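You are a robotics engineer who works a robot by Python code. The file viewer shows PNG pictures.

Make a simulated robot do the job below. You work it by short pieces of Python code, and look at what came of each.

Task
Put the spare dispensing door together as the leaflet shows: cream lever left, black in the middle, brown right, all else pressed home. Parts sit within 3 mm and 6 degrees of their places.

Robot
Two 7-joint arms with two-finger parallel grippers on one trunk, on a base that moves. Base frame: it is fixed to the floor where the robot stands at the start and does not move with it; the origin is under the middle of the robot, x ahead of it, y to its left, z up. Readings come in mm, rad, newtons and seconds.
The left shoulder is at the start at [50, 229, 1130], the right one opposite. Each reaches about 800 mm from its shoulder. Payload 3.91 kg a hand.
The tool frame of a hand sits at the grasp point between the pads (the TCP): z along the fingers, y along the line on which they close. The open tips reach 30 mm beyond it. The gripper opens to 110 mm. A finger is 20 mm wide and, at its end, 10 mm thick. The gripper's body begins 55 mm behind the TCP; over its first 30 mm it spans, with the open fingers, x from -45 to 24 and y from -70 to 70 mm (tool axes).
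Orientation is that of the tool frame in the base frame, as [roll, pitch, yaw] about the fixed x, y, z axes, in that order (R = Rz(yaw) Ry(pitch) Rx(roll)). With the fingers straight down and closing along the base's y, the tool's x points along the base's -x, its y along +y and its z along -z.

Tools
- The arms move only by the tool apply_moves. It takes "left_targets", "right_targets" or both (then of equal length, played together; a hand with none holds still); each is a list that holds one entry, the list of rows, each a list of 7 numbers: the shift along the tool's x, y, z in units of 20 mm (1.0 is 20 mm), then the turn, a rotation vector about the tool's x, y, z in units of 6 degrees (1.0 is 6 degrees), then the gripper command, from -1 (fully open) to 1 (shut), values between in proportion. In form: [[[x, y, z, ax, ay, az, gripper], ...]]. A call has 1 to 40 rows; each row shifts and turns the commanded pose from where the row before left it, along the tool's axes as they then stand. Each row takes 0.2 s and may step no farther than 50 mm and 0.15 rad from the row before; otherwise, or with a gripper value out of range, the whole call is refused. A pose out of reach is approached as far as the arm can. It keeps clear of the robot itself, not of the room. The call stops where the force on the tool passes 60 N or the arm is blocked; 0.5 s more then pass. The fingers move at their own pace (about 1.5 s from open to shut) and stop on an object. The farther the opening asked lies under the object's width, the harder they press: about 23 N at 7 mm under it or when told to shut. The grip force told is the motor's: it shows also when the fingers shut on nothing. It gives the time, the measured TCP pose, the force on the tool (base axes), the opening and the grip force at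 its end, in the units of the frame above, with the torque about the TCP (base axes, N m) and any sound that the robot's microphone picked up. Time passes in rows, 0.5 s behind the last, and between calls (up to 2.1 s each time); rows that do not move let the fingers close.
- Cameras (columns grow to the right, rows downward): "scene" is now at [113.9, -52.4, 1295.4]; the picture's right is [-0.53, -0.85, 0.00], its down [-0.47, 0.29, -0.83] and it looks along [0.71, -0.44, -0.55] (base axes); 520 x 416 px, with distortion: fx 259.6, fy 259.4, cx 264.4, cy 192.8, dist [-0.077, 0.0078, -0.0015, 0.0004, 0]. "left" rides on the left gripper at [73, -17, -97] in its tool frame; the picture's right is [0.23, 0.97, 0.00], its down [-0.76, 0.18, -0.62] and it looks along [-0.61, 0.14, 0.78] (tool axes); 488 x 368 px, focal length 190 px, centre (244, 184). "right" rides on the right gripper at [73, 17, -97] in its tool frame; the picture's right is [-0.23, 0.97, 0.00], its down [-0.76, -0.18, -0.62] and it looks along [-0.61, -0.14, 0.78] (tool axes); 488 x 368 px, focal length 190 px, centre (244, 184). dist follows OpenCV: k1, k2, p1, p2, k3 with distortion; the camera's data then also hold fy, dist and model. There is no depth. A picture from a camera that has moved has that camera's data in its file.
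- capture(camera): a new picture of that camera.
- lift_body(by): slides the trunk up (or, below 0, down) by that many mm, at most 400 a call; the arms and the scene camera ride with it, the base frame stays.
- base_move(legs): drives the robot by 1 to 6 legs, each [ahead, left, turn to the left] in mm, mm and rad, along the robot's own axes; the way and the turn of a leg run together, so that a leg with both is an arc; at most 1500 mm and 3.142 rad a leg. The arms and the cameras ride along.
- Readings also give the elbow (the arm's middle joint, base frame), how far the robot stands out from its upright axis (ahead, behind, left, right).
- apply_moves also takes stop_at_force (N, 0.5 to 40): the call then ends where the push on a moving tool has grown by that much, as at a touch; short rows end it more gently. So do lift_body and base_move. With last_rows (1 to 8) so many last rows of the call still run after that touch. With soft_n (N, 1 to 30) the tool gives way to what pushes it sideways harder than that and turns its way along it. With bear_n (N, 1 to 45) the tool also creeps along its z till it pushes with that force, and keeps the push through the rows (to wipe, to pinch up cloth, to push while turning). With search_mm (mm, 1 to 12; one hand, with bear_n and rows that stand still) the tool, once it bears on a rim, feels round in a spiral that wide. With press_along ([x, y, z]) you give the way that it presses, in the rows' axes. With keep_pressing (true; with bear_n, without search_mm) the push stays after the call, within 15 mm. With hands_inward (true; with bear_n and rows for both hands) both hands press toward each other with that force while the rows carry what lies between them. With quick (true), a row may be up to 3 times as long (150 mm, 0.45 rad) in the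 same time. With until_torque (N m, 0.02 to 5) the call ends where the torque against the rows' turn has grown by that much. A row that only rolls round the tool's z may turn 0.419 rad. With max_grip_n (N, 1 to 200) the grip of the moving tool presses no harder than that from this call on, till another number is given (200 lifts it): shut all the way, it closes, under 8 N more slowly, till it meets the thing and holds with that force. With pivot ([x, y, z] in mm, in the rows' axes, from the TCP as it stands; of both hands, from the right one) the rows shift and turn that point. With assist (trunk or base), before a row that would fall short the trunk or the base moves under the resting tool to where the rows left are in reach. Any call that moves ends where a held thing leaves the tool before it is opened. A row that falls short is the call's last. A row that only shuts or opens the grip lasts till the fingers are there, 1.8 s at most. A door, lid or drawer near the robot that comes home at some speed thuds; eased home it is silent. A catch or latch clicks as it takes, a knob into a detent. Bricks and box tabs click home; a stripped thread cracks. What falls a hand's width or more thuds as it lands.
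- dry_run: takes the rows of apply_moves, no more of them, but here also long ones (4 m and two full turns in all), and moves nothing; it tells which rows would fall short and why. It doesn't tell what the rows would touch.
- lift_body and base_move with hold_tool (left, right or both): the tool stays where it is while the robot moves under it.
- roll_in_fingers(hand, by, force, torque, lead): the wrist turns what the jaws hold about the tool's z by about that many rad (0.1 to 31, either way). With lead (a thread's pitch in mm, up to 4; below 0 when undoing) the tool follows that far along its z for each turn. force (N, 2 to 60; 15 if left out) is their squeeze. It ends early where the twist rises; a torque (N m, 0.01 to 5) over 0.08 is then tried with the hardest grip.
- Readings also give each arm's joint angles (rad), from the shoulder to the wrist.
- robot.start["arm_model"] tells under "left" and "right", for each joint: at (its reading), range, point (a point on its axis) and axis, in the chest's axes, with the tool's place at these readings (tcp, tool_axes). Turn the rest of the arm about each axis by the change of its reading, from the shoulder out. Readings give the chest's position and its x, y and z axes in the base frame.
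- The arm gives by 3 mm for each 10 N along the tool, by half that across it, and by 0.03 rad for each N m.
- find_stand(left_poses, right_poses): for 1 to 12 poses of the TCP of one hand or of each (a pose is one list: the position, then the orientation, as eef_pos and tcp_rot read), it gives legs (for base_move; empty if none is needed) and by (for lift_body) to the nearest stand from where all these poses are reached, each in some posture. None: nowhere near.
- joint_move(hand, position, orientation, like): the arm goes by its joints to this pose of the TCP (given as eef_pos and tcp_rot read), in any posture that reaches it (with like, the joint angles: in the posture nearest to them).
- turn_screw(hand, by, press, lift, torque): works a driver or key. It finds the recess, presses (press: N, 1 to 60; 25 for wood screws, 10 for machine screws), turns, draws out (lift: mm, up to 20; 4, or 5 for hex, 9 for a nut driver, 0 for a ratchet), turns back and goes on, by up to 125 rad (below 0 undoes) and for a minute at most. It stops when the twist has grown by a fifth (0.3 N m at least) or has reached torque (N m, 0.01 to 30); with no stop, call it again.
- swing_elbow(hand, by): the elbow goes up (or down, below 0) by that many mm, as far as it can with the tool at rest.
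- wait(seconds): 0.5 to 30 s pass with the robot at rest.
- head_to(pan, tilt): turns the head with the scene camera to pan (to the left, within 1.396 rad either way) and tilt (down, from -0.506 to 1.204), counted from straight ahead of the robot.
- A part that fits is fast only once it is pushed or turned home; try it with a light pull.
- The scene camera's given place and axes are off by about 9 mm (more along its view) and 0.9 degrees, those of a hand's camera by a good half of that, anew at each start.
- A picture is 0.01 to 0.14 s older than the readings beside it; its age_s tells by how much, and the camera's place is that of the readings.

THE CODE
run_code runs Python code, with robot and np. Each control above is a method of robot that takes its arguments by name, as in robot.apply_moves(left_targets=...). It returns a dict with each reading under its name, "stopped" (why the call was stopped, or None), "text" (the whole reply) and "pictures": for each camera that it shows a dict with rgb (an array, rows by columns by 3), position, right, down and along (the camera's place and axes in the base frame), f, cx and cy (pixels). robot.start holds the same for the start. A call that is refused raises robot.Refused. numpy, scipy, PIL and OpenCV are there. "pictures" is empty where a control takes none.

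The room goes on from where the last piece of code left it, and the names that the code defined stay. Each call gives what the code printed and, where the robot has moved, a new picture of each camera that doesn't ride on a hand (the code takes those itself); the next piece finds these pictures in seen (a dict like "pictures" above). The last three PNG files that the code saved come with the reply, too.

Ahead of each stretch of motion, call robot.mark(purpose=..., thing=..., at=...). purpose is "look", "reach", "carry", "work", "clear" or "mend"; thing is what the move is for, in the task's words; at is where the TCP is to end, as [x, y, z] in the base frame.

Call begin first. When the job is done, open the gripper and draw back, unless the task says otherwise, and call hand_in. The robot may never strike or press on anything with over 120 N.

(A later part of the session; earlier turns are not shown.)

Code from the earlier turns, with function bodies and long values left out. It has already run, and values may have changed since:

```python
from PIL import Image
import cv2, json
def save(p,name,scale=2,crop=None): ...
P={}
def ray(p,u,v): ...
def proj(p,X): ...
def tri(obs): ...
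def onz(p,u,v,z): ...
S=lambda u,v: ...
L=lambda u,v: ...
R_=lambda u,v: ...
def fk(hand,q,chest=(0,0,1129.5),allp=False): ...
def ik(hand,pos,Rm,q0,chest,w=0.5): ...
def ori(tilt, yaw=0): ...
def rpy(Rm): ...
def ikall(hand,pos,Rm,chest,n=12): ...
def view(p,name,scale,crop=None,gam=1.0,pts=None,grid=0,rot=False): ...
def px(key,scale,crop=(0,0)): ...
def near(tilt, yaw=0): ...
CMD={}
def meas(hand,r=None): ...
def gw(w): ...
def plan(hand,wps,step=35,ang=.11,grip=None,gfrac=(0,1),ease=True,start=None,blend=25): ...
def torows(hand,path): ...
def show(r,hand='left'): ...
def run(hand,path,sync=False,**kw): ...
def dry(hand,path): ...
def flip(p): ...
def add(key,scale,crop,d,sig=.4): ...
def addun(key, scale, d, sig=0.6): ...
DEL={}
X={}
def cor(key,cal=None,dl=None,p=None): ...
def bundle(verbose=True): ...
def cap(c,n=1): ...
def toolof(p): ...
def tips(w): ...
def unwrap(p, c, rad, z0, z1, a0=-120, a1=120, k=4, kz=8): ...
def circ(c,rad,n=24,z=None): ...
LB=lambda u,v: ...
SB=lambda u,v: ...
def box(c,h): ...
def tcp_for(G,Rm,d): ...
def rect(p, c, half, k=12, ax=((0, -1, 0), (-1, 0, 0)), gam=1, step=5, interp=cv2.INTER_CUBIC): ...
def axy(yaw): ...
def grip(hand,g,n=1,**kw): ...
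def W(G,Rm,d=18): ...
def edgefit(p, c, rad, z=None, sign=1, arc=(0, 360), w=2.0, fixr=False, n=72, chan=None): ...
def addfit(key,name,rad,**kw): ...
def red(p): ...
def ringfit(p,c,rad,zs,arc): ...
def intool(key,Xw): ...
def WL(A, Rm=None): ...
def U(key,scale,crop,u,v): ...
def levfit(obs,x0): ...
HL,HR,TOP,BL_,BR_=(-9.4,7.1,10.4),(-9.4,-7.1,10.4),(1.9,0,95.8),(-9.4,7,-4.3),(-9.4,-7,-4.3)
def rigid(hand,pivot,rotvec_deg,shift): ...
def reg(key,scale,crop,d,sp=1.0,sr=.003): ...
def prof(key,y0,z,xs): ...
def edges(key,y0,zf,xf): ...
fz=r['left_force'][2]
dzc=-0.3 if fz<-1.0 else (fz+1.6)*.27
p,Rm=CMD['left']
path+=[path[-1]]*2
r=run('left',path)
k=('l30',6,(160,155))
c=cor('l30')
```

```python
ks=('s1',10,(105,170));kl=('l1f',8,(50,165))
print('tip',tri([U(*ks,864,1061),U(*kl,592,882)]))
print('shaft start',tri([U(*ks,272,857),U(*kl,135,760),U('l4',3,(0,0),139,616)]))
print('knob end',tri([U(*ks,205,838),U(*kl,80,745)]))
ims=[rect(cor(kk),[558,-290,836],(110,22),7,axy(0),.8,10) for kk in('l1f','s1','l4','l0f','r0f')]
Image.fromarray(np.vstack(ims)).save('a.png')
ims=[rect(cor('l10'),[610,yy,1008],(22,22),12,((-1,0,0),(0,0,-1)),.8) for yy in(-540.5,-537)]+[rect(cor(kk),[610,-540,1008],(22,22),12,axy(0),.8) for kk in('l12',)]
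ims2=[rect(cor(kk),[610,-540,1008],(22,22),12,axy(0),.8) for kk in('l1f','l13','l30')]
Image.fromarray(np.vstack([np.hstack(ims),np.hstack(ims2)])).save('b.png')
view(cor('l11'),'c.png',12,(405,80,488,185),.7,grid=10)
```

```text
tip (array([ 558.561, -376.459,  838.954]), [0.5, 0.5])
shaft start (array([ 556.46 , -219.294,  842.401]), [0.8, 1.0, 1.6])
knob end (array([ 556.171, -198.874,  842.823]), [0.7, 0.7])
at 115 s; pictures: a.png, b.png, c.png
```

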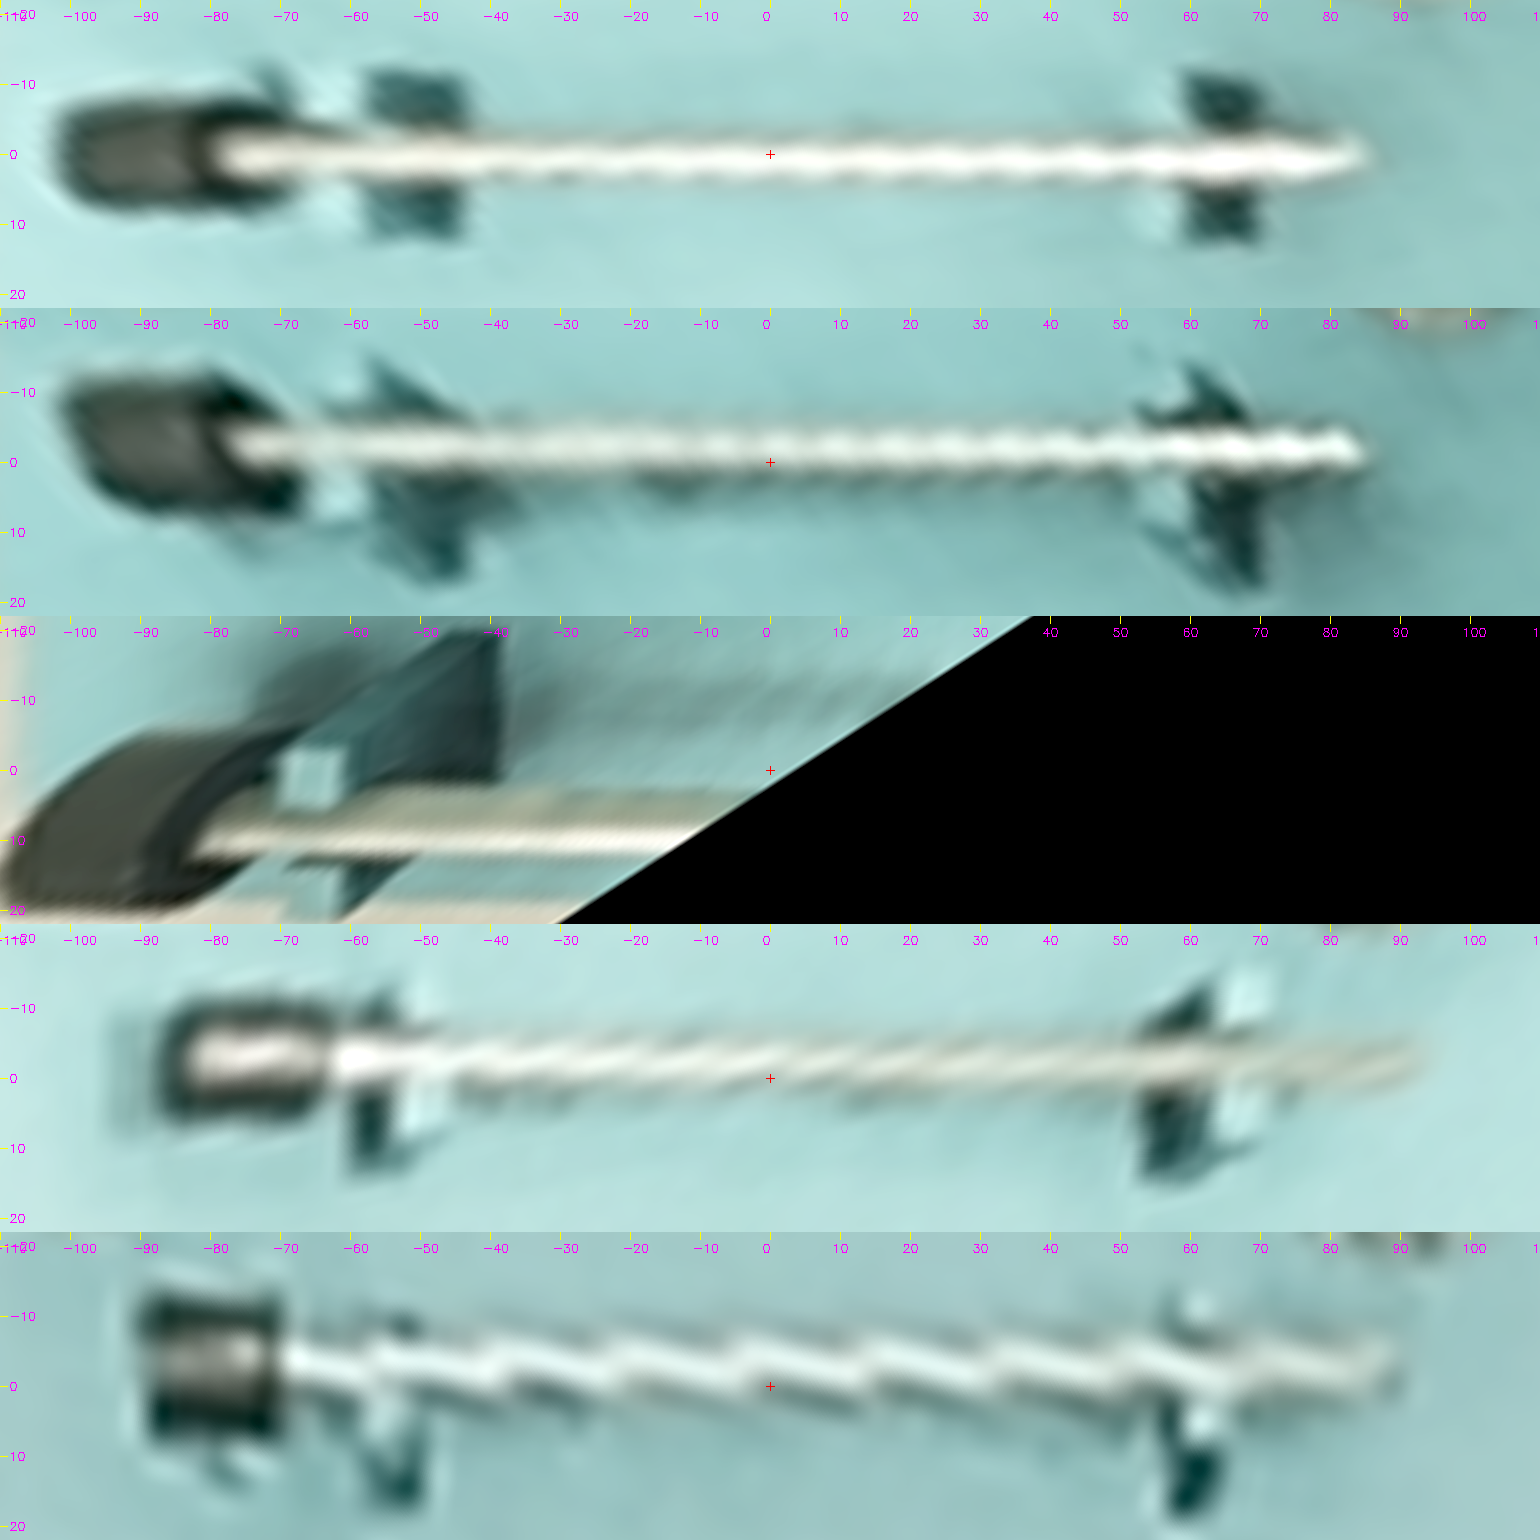

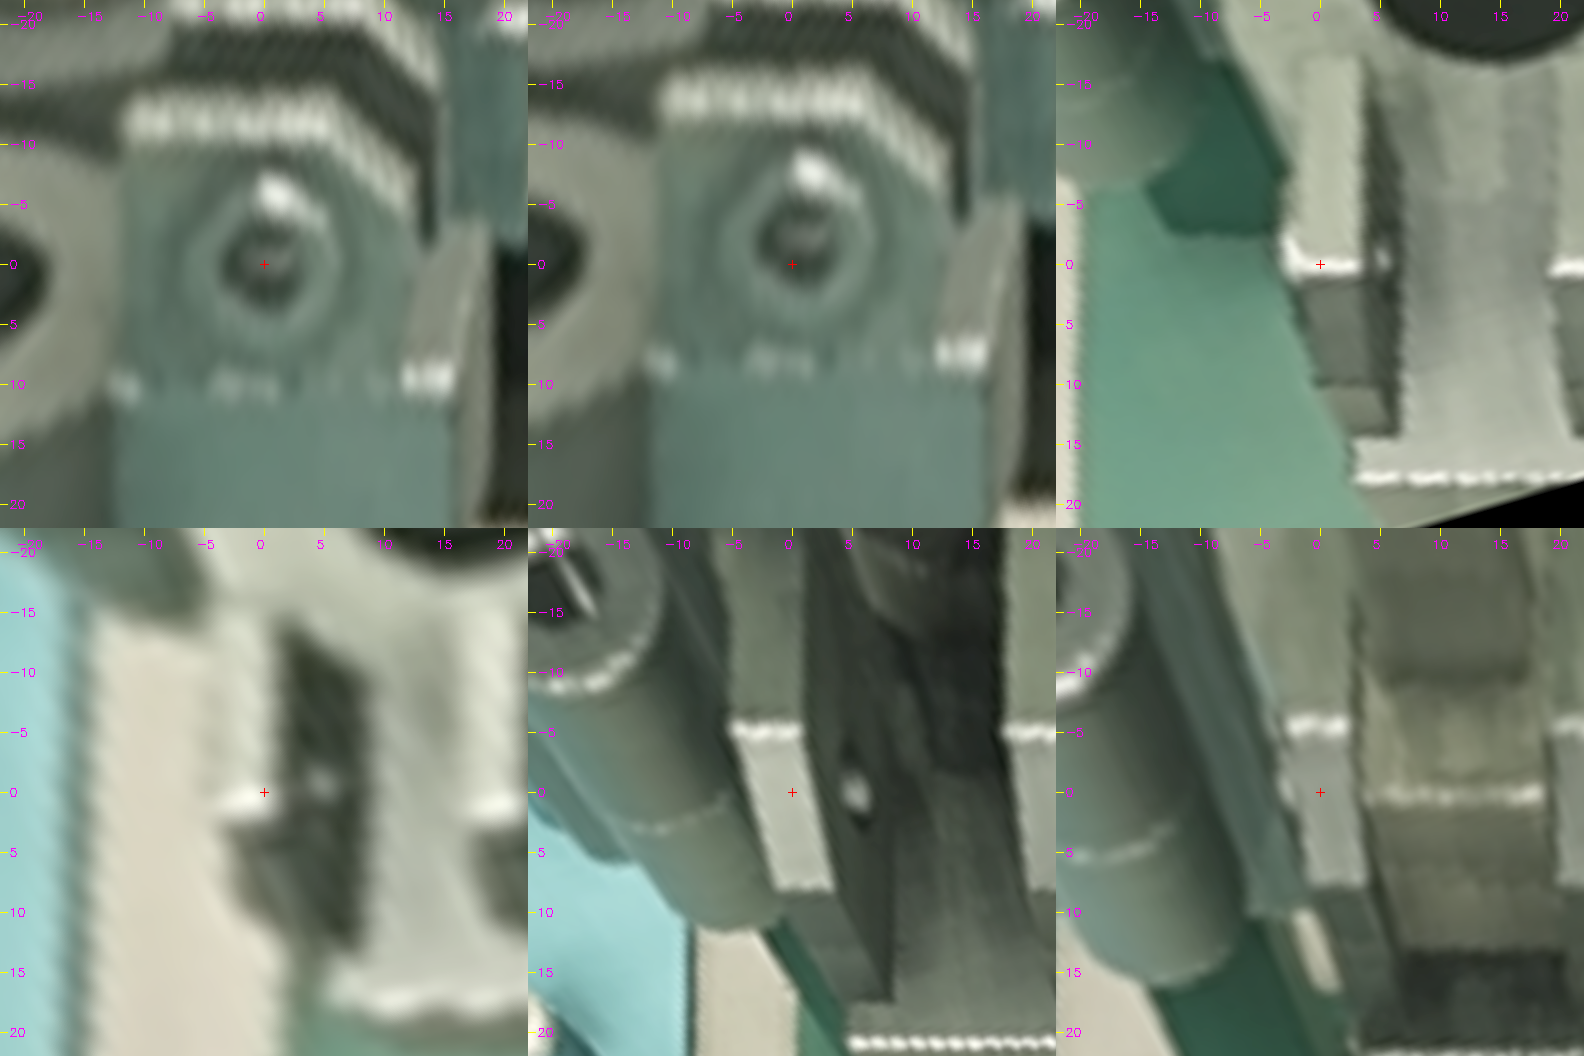

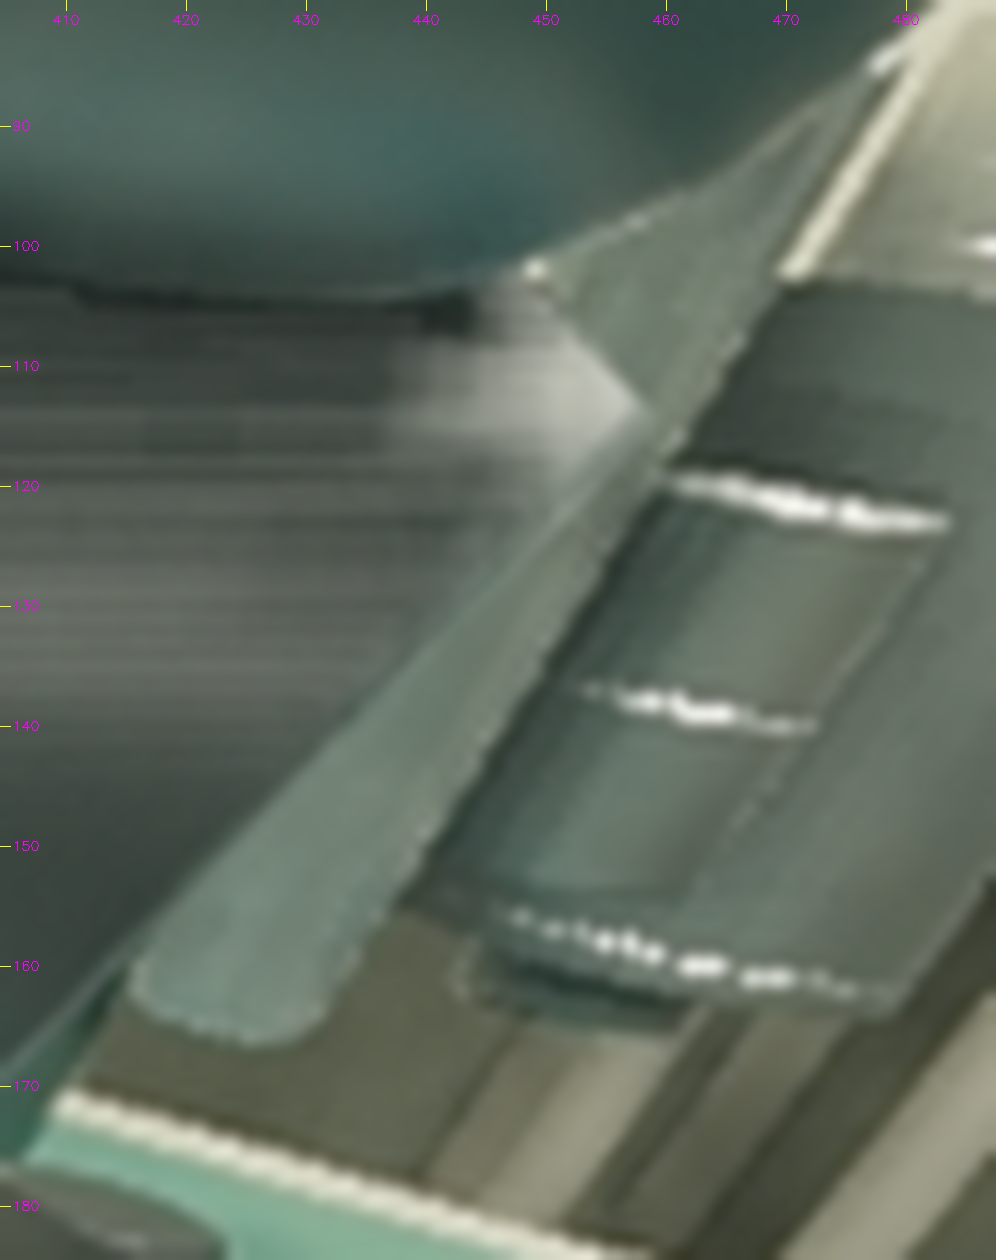

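```python
p,Rm=CMD['left']
robot.mark(purpose='clear',thing='cream lever',at=(p+[-25,0,60]).tolist())
r=run('left',[(p+[.4,0,0],Rm,1.),(p+[.4,0,0],Rm,gw(40))])
Rk=near(55,-90);K=np.array([557.5,-205.5,842.5]);Tk=tcp_for(K,Rk,23)
robot.mark(purpose='reach',thing='pivot pin',at=Tk.tolist())
path=plan('left',[(p+[-25,0,62],Rm),(np.array([560,-470,1130]),near(57,-12)),(Tk+[0,0,75],near(55,-85)),(Tk,Rk)],step=32,ang=.125,grip=gw(33),gfrac=(.3,.6),blend=16)
dry('left',path)
r=run('left',path);print(r['left_joint angles'])
P['l31']=flip(cap('left',8));c=cor('l31');print(toolof(P['l31'])[0])
view(c,'a.png',3,None,.8,grid=20)
view(c,'b.png',9,(190,150,310,250),.7,grid=10)
P['s31']=cap('scene',6);view(cor('s31'),'c.png',8,(105,160,300,305),.7,grid=10)
```

```text
t=115.3 left pos [ 610.9 -553.8 1091.1] cmd [ 610.9 -553.1 1090.1] rot err deg [0.  0.1 0.1] F [0.3, 0.2, 0.2] M [0.01, 0.0, -0.03] w 40.2 gf 0.1 stopped None
   | left joints allow a turn about the tool's z of: [4.363, -1.571]
20 rows: every row is in reach
t=119.7 left pos [ 555.8 -192.4  862.4] cmd [ 557.5 -192.3  861.3] rot err deg [-0.3  0.   0.1] F [0.7, 0.5, 0.6] M [0.01, -0.01, 0.01] w 33.2 gf 0.1 stopped None
   | left joints allow a turn about the tool's z of: [1.047, -4.887]
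[1.384, 1.424, -1.754, 1.36, 2.262, -1.316, -1.843]
[ 558.27  -191.145  861.636]
at 120 s; pictures: scene, a.png, b.png, c.png
```

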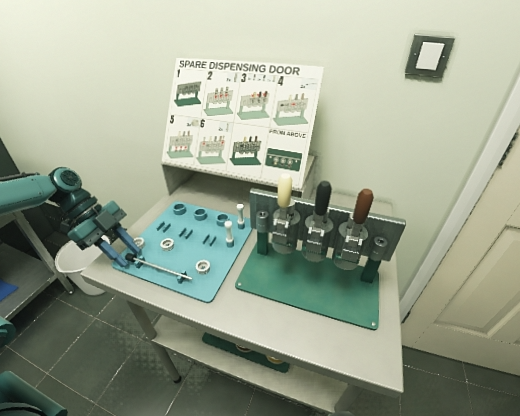

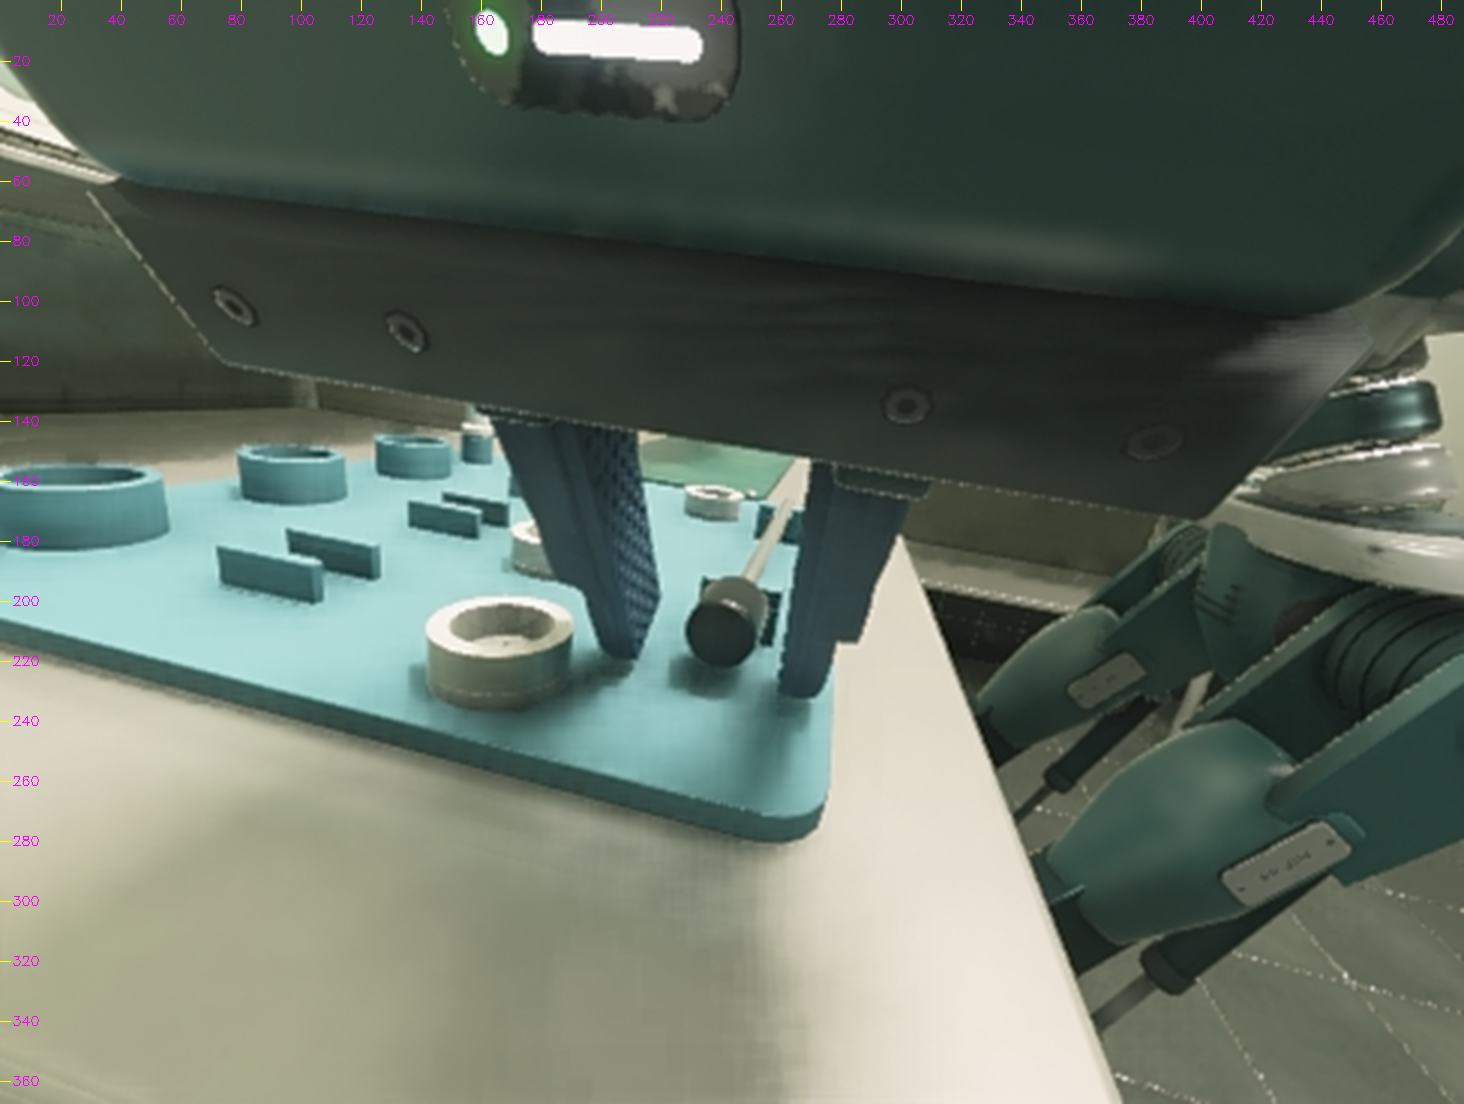

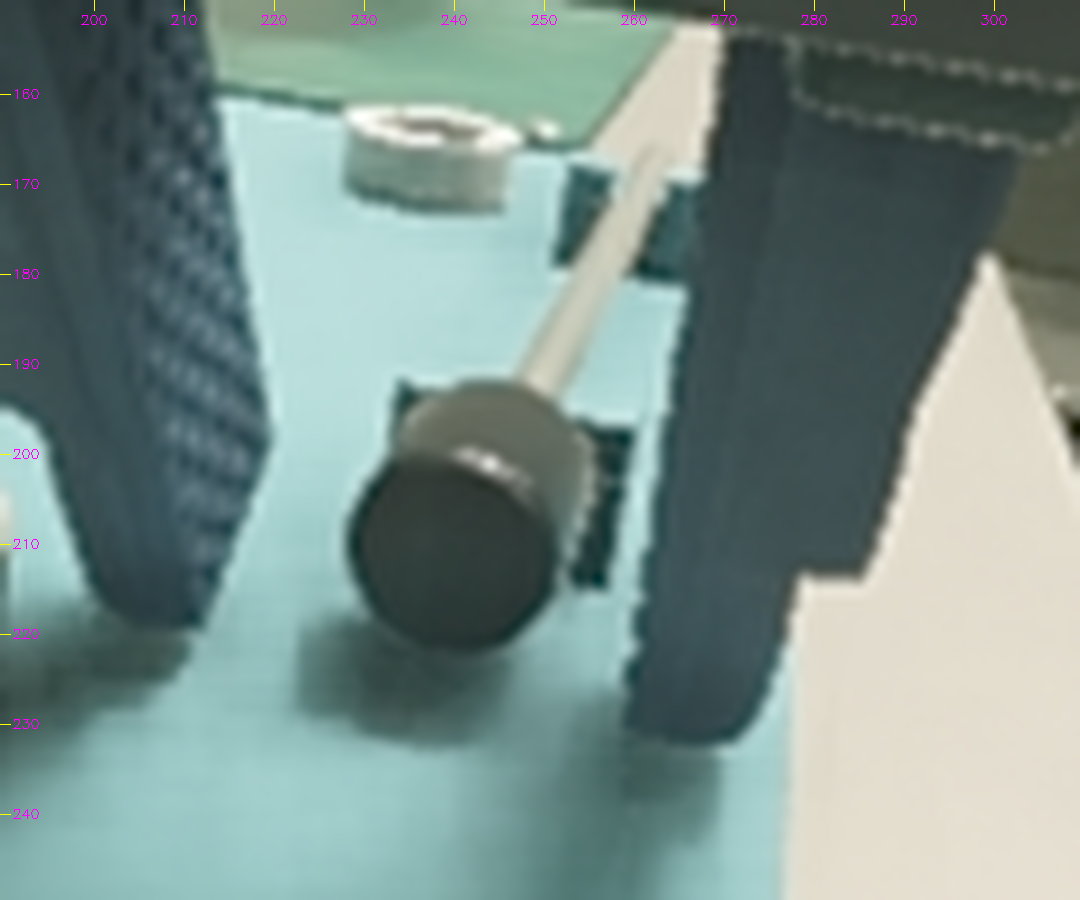

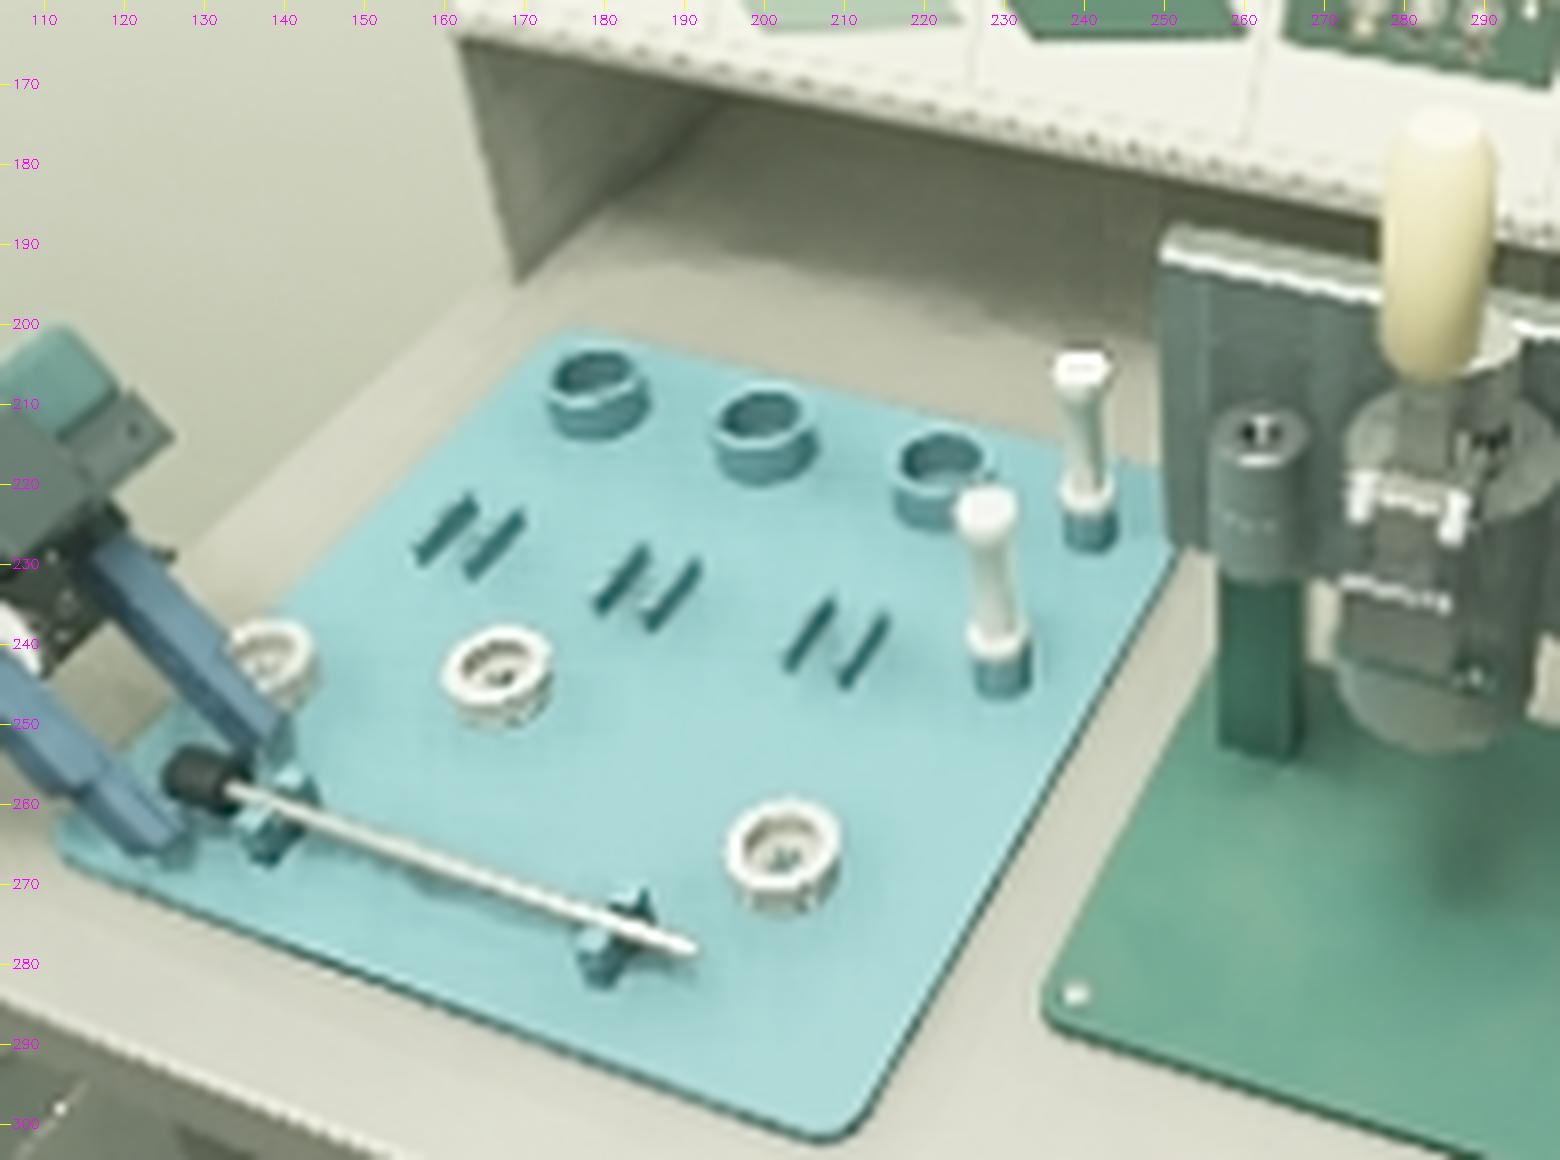

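```python
add('l31',9,(190,150),dict(cR=(433,126),sL=(544,129),tip=(655,152),kE=(452,551)),.4)
add('l31',3,(0,0),dict(cL=(499,627)),.5)
add('s31',8,(105,160),dict(cM=(498,667),cR=(784,846),tip=(696,949),sL=(1076,993),hL=(1260,431),gB=(1081,366),gF=(987,508),kS=(228,789)),.4)
add('l4',3,(0,0),dict(kS=(139,616)),.6);add('s1',10,(105,170),dict(kS=(272,857)),.6);add('l1f',8,(50,165),dict(kS=(135,760)),.6)
add('l14',5,(140,130),dict(),.5)
bundle(['cL','cM','cR','tip','kS'])
c=cor('l31');o,d=ray(*U('l31',9,(190,150),452,551))
for yy in(-197,-199,-201):
    q=o+d*(yy-o[1])/d[1];print(q,'diam',23.3/189.5*np.dot(q-o,c['along']),intool('l31',q))
print('tip in tool',intool('l31',X['tip']),'kS',intool('l31',X['kS']))
print(DEL['l31'],DEL['s31'])
view(c,'a.png',10,(130,185,205,245),.9,grid=10)
```

```text
s [ 6.6 -3.7 -8.8] [ 0.05  0.16 -0.51] sd [1.6 1.6 1.1] [0.17 0.15 0.11]
l [ 3.1 -1.5  5.3] [-0.05  0.11 -0.35] sd [0.3 0.3 0.5] [0.09 0.07 0.07]
r [-0.7  1.  -4.9] [ 0.47 -0.09 -0.28] sd [1.9 1.9 1.7] [0.21 0.17 0.16]
cL [ 605.1 -189.3  838.8] [0.5 0.7 0.6] [('l1f', 0.2), ('s1', 0.2), ('s0', 0.6), ('r0f', 0.4), ('l31', 0.2)]
cM [ 628.  -262.   838.9] [0.8 0.8 0.6] [('l1f', 0.2), ('s1', 0.1), ('s0', 0.1), ('l0f', 0.0), ('r0f', 0.6), ('s31', 0.3)]
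cR [ 597.1 -380.5  839. ] [0.6 0.6 0.6] [('l1f', 0.2), ('s1', 0.2), ('s0', 0.4), ('l0f', 0.2), ('l5', 0.8), ('r0f', 0.5), ('l31', 0.3), ('s31', 0.2)]
kS [ 556.1 -219.6  841.9] [0.7 1.  1.1] [('s31', 0.1), ('l4', 0.6), ('s1', 0.6), ('l1f', 0.7)]
tip [ 557.  -378.   842.1] [0.6 0.9 0.8] [('l1f', 0.8), ('s1', 0.2), ('l31', 0.2), ('s31', 0.3)]
[ 555.995 -197.     844.884] diam 15.64744754072275 [[ 5.14  -2.493 17.157]]
[ 556.281 -199.     843.937] diam 15.91886829820062 [[ 4.055 -2.209 19.086]]
[ 556.568 -201.     842.99 ] diam 16.190289055678488 [[ 2.969 -1.925 21.015]]
tip in tool [[-141.004   -1.949  124.036]] kS [[-11.619  -2.402  32.674]]
[ 0.145 -0.123  0.134 -0.001 -0.     0.001] [ 0.023 -0.006 -0.045  0.     0.    -0.   ]
at 120 s; pictures: a.png
```

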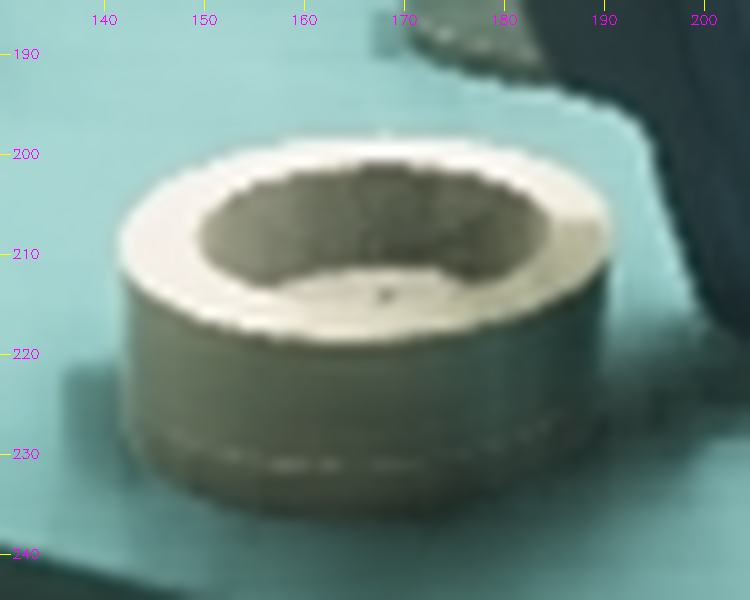

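```python
T=CMD['left'][0]+[-1.9,-2.2,0]
r=run('left',[(T,Rk,gw(30)),(T,Rk,1.)])
P['l32']=flip(cap('left',6))
Rq=near(55,-90.45)
sh=np.array([610.4-556.6,-150,1007.8-842.3]);Tq=T+sh
robot.mark(purpose='carry',thing='pivot pin',at=Tq.tolist())
if 12<r['left_gripper_width']<18:
    path=plan('left',[(T+[0,0,40],Rk),(T+[40,-70,150],Rq),(Tq+[0,30,0],Rq),(Tq,Rq)],step=22,blend=14)
    r=run('left',path);print(r['left_joint angles'])
    P['l33']=flip(cap('left',10));c=cor('l33');print(toolof(P['l33'])[0],CMD['left'][0])
    P['s33']=cap('scene',10)
    a=view(P['l32'],None,7,(185,140,300,240),.7,grid=10);b=view(c,None,7,(185,140,300,240),.7,grid=10)
    Image.fromarray(np.hstack([a,b])).save('a.png')
    view(c,'b.png',3,None,.8,grid=20)
    view(cor('s33'),'c.png',10,(170,160,330,260),.7,grid=10)
```

```text
t=120.3 left pos [ 554.7 -194.3  862.2] cmd [ 555.6 -194.5  861.3] rot err deg [-0.   0.1  0.1] F [-0.3, 0.6, -0.4] M [-0.08, 0.0, 0.02] w 16.9 gf 23.3 stopped None
   | left joints allow a turn about the tool's z of: [1.047, -4.887]
t=123.4 left pos [ 608.1 -344.7 1027. ] cmd [ 609.4 -344.5 1026.8] rot err deg [-0.  -0.1  0.1] F [-0.2, 0.1, -1.0] M [0.03, 0.02, -0.04] w 16.9 gf 23.1 stopped None
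   | left joints allow a turn about the tool's z of: [1.745, -4.189]
[1.59, 1.264, -1.45, 1.667, 2.154, -1.463, -1.166]
[ 609.181 -344.288 1027.601] [ 609.4   -344.508 1026.84 ]
at 123 s; pictures: scene, a.png, b.png, c.png
```

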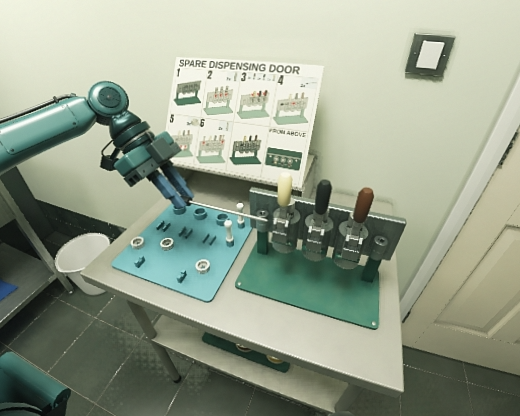

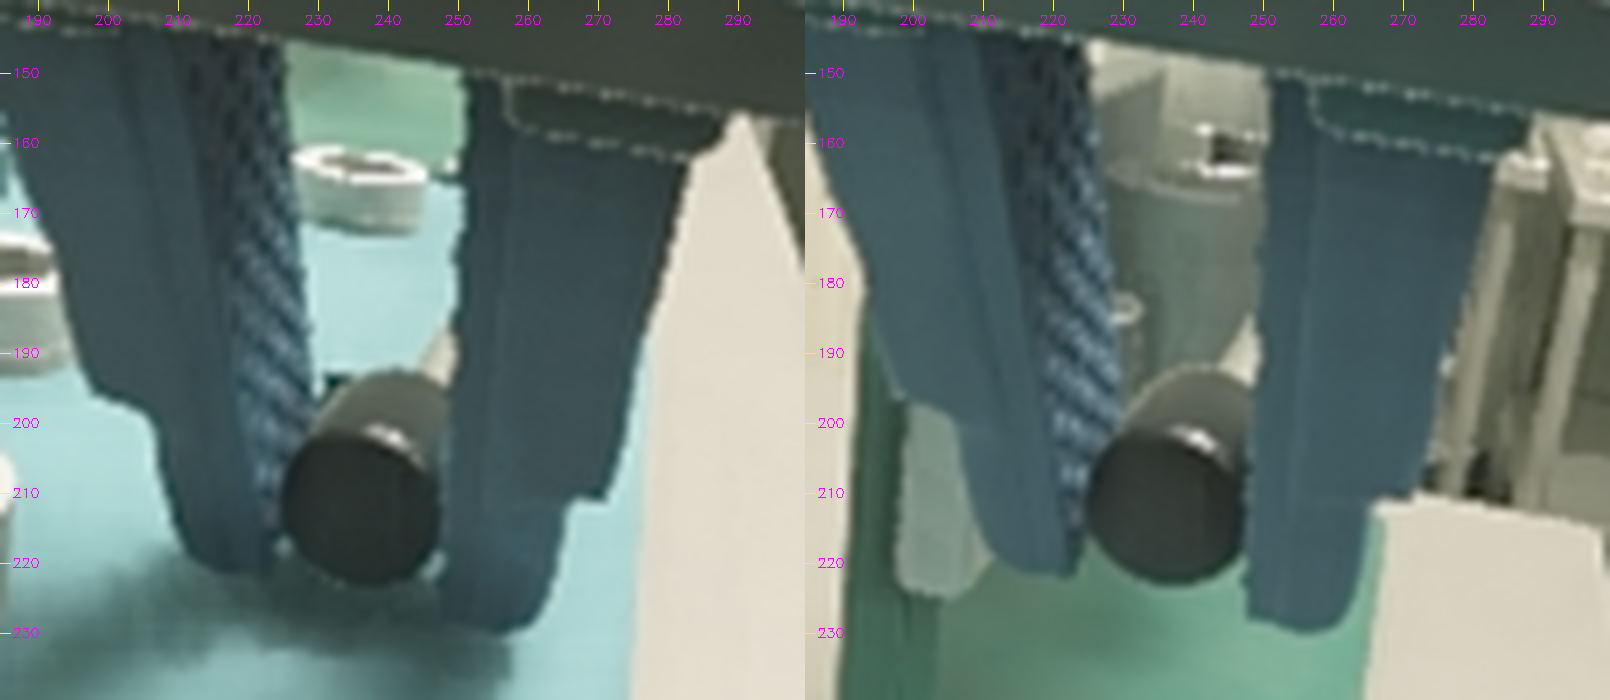

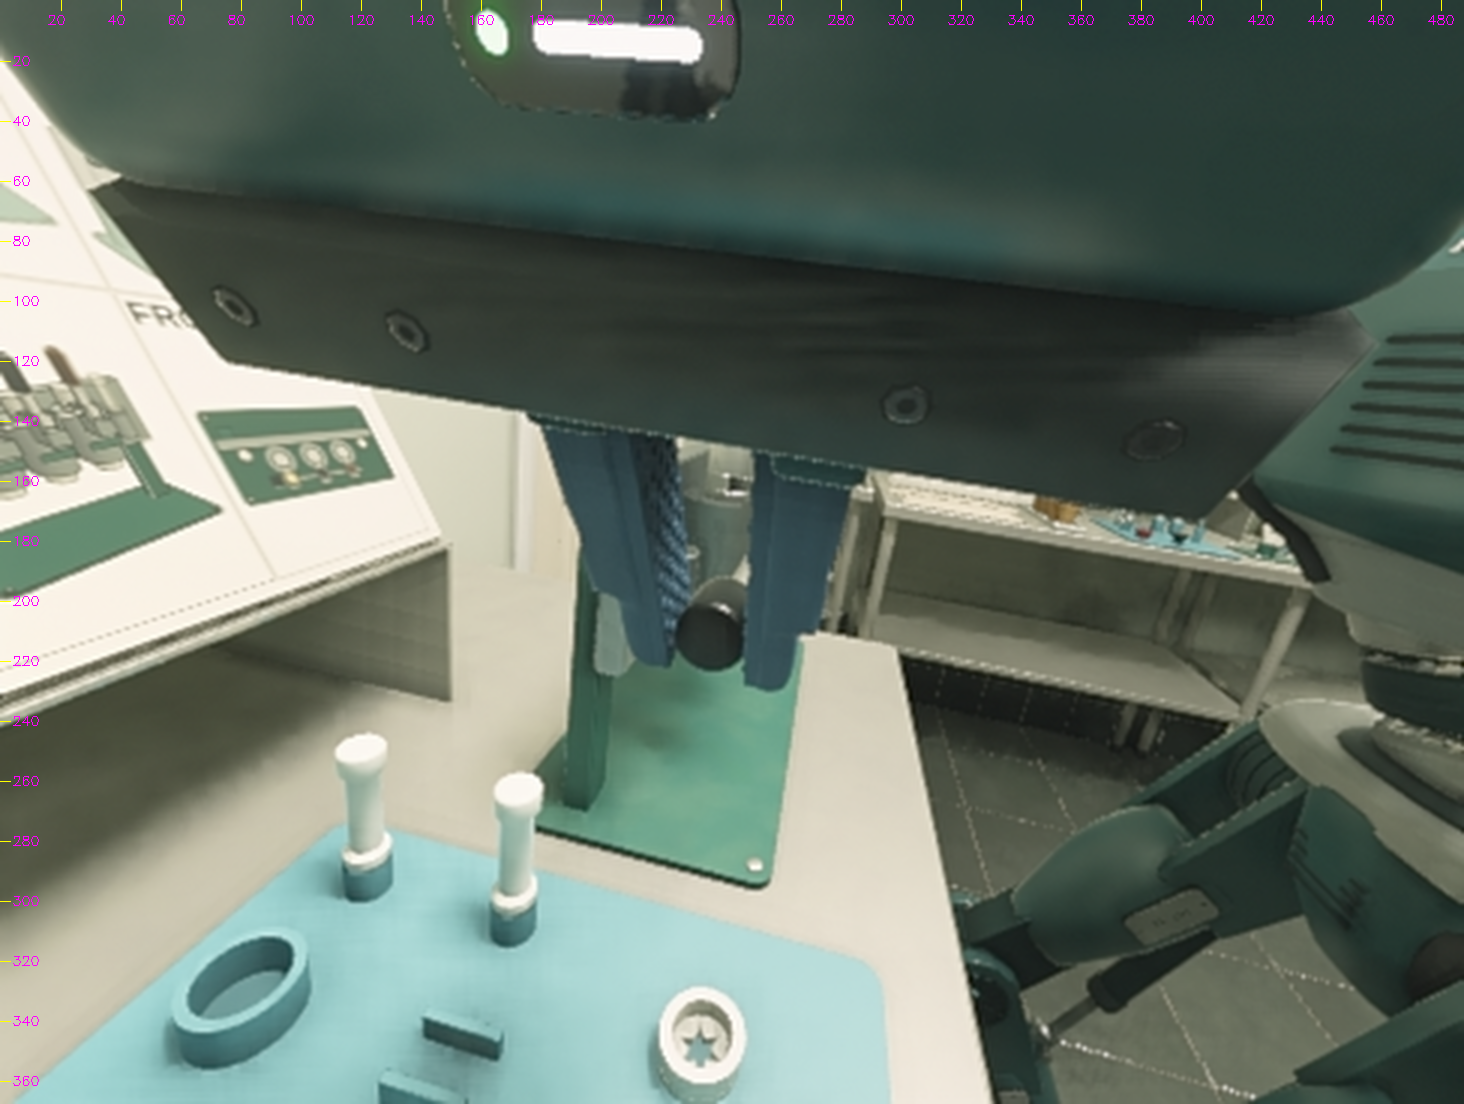

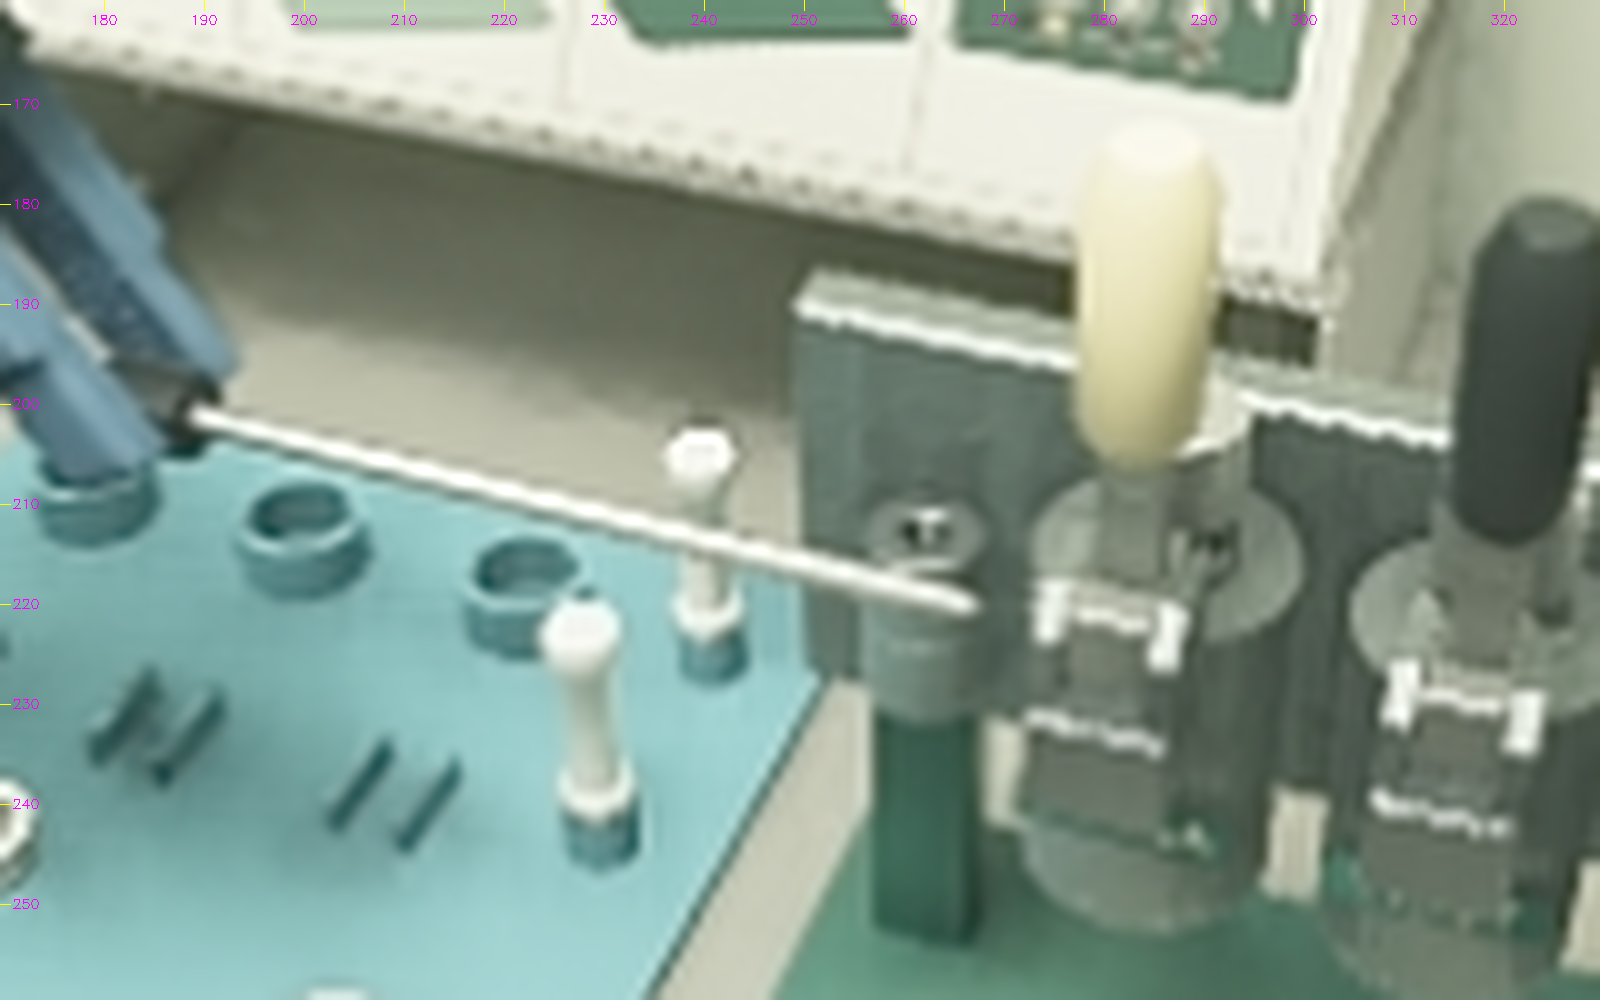

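```python
ks=('s33',10,(170,160))
reg(*ks,dict(hL=(925,528),gB=(700,450),gF=(581,625),fLl=(1026,714),fLr=(1166,746),fMl=(1369,798),fMr=(1512,830)),1.5,.002)
reg('l33',3,(0,0),dict(gB=(361,750),gF=(518,789),cR=(702,1033),sL=(755,864),legR=(452,700),shBR=(440,533)))
axis=lambda y:np.array([610.4+(y+553)*.0055,y,1007.8])
c=cor('s33')
# pin centre line in the scene picture
g=c['rgb'].astype(np.float32).mean(2)
def pinoff(c,ys,g=None):
    g=c['rgb'].astype(np.float32).mean(2);out=[]
    for y in ys:
        p0=axis(y);v=p0-c['position'];n=np.cross(v,[0,1,0]);n/=np.linalg.norm(n);n*=np.sign(n[2])
        ts=np.arange(-7,7,.1);acc=0
        for dy in np.arange(-4,4.1,1):
            uv=proj(c,p0+[0,dy,0]+ts[:,None]*n).astype(np.float32);acc=acc+cv2.remap(g,uv[None,:,0].copy(),uv[None,:,1].copy(),cv2.INTER_CUBIC)[0]
        d=np.gradient(acc);out.append((y,ts[np.argmax(d)].round(1),ts[np.argmin(d)].round(1),((ts[np.argmax(d)]+ts[np.argmin(d)])/2).round(2)))
    return out,n
o,n=pinoff(c,np.arange(-380,-522,-15));print(n);print(np.array(o))
o_,d_=ray(*U(*ks,981,607));t=(1007.8-o_[2])/d_[2];print('tip on z',o_+t*d_)
cl=cor('l33');o_,d_=ray(cl,236.8,211.6);print('knob end',[ (o_+d_*(yy-o_[1])/d_[1]).round(1) for yy in(-349,-351,-353)])
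view(c,'a.png',10,(170,180,330,250),.9,pts=proj(c,[axis(y) for y in np.arange(-350,-630,-5)]))
view(cl,'b.png',10,(200,145,290,235),.7,pts=proj(cl,[axis(y) for y in np.arange(-351,-545,-10)]+[axis(y)+[3,0,0] for y in np.arange(-381,-545,-10)]))
```

```text
s33 reg [ 0.4  0.8 -0. ] [-0.08  0.06 -0.  ] res [ 0.1  0.2  0.3  0.4  0.1  0.1 -0.3 -0.2 -0.4 -0.3  0.1 -0.2  0.3  0.1]
l33 reg [ 0.3  0.5 -0. ] [ 0.12 -0.07  0.09] res [ 0.4 -0.5 -0.6  0.4  0.3  0.   0.1 -0.  -0.5 -0.1  0.2  0.2]
[ 0.676 -0.     0.737]
[[-380.     -3.1    -0.6    -1.85]
 [-395.     -3.4    -6.1    -4.75]
 [-410.     -3.5    -0.4    -1.95]
 [-425.     -3.3    -0.5    -1.9 ]
 [-440.     -3.2    -0.2    -1.7 ]
 [-455.     -3.3    -0.2    -1.75]
 [-470.     -3.3    -0.2    -1.75]
 [-485.     -3.6    -0.4    -2.  ]
 [-500.     -3.5    -0.     -1.75]
 [-515.     -3.7    -0.5    -2.1 ]]
tip on z [ 607.196 -528.956 1007.8  ]
knob end [array([ 609.1, -349. , 1009.5]), array([ 609.4, -351. , 1008.5]), array([ 609.7, -353. , 1007.5])]
at 123 s; pictures: a.png, b.png
```

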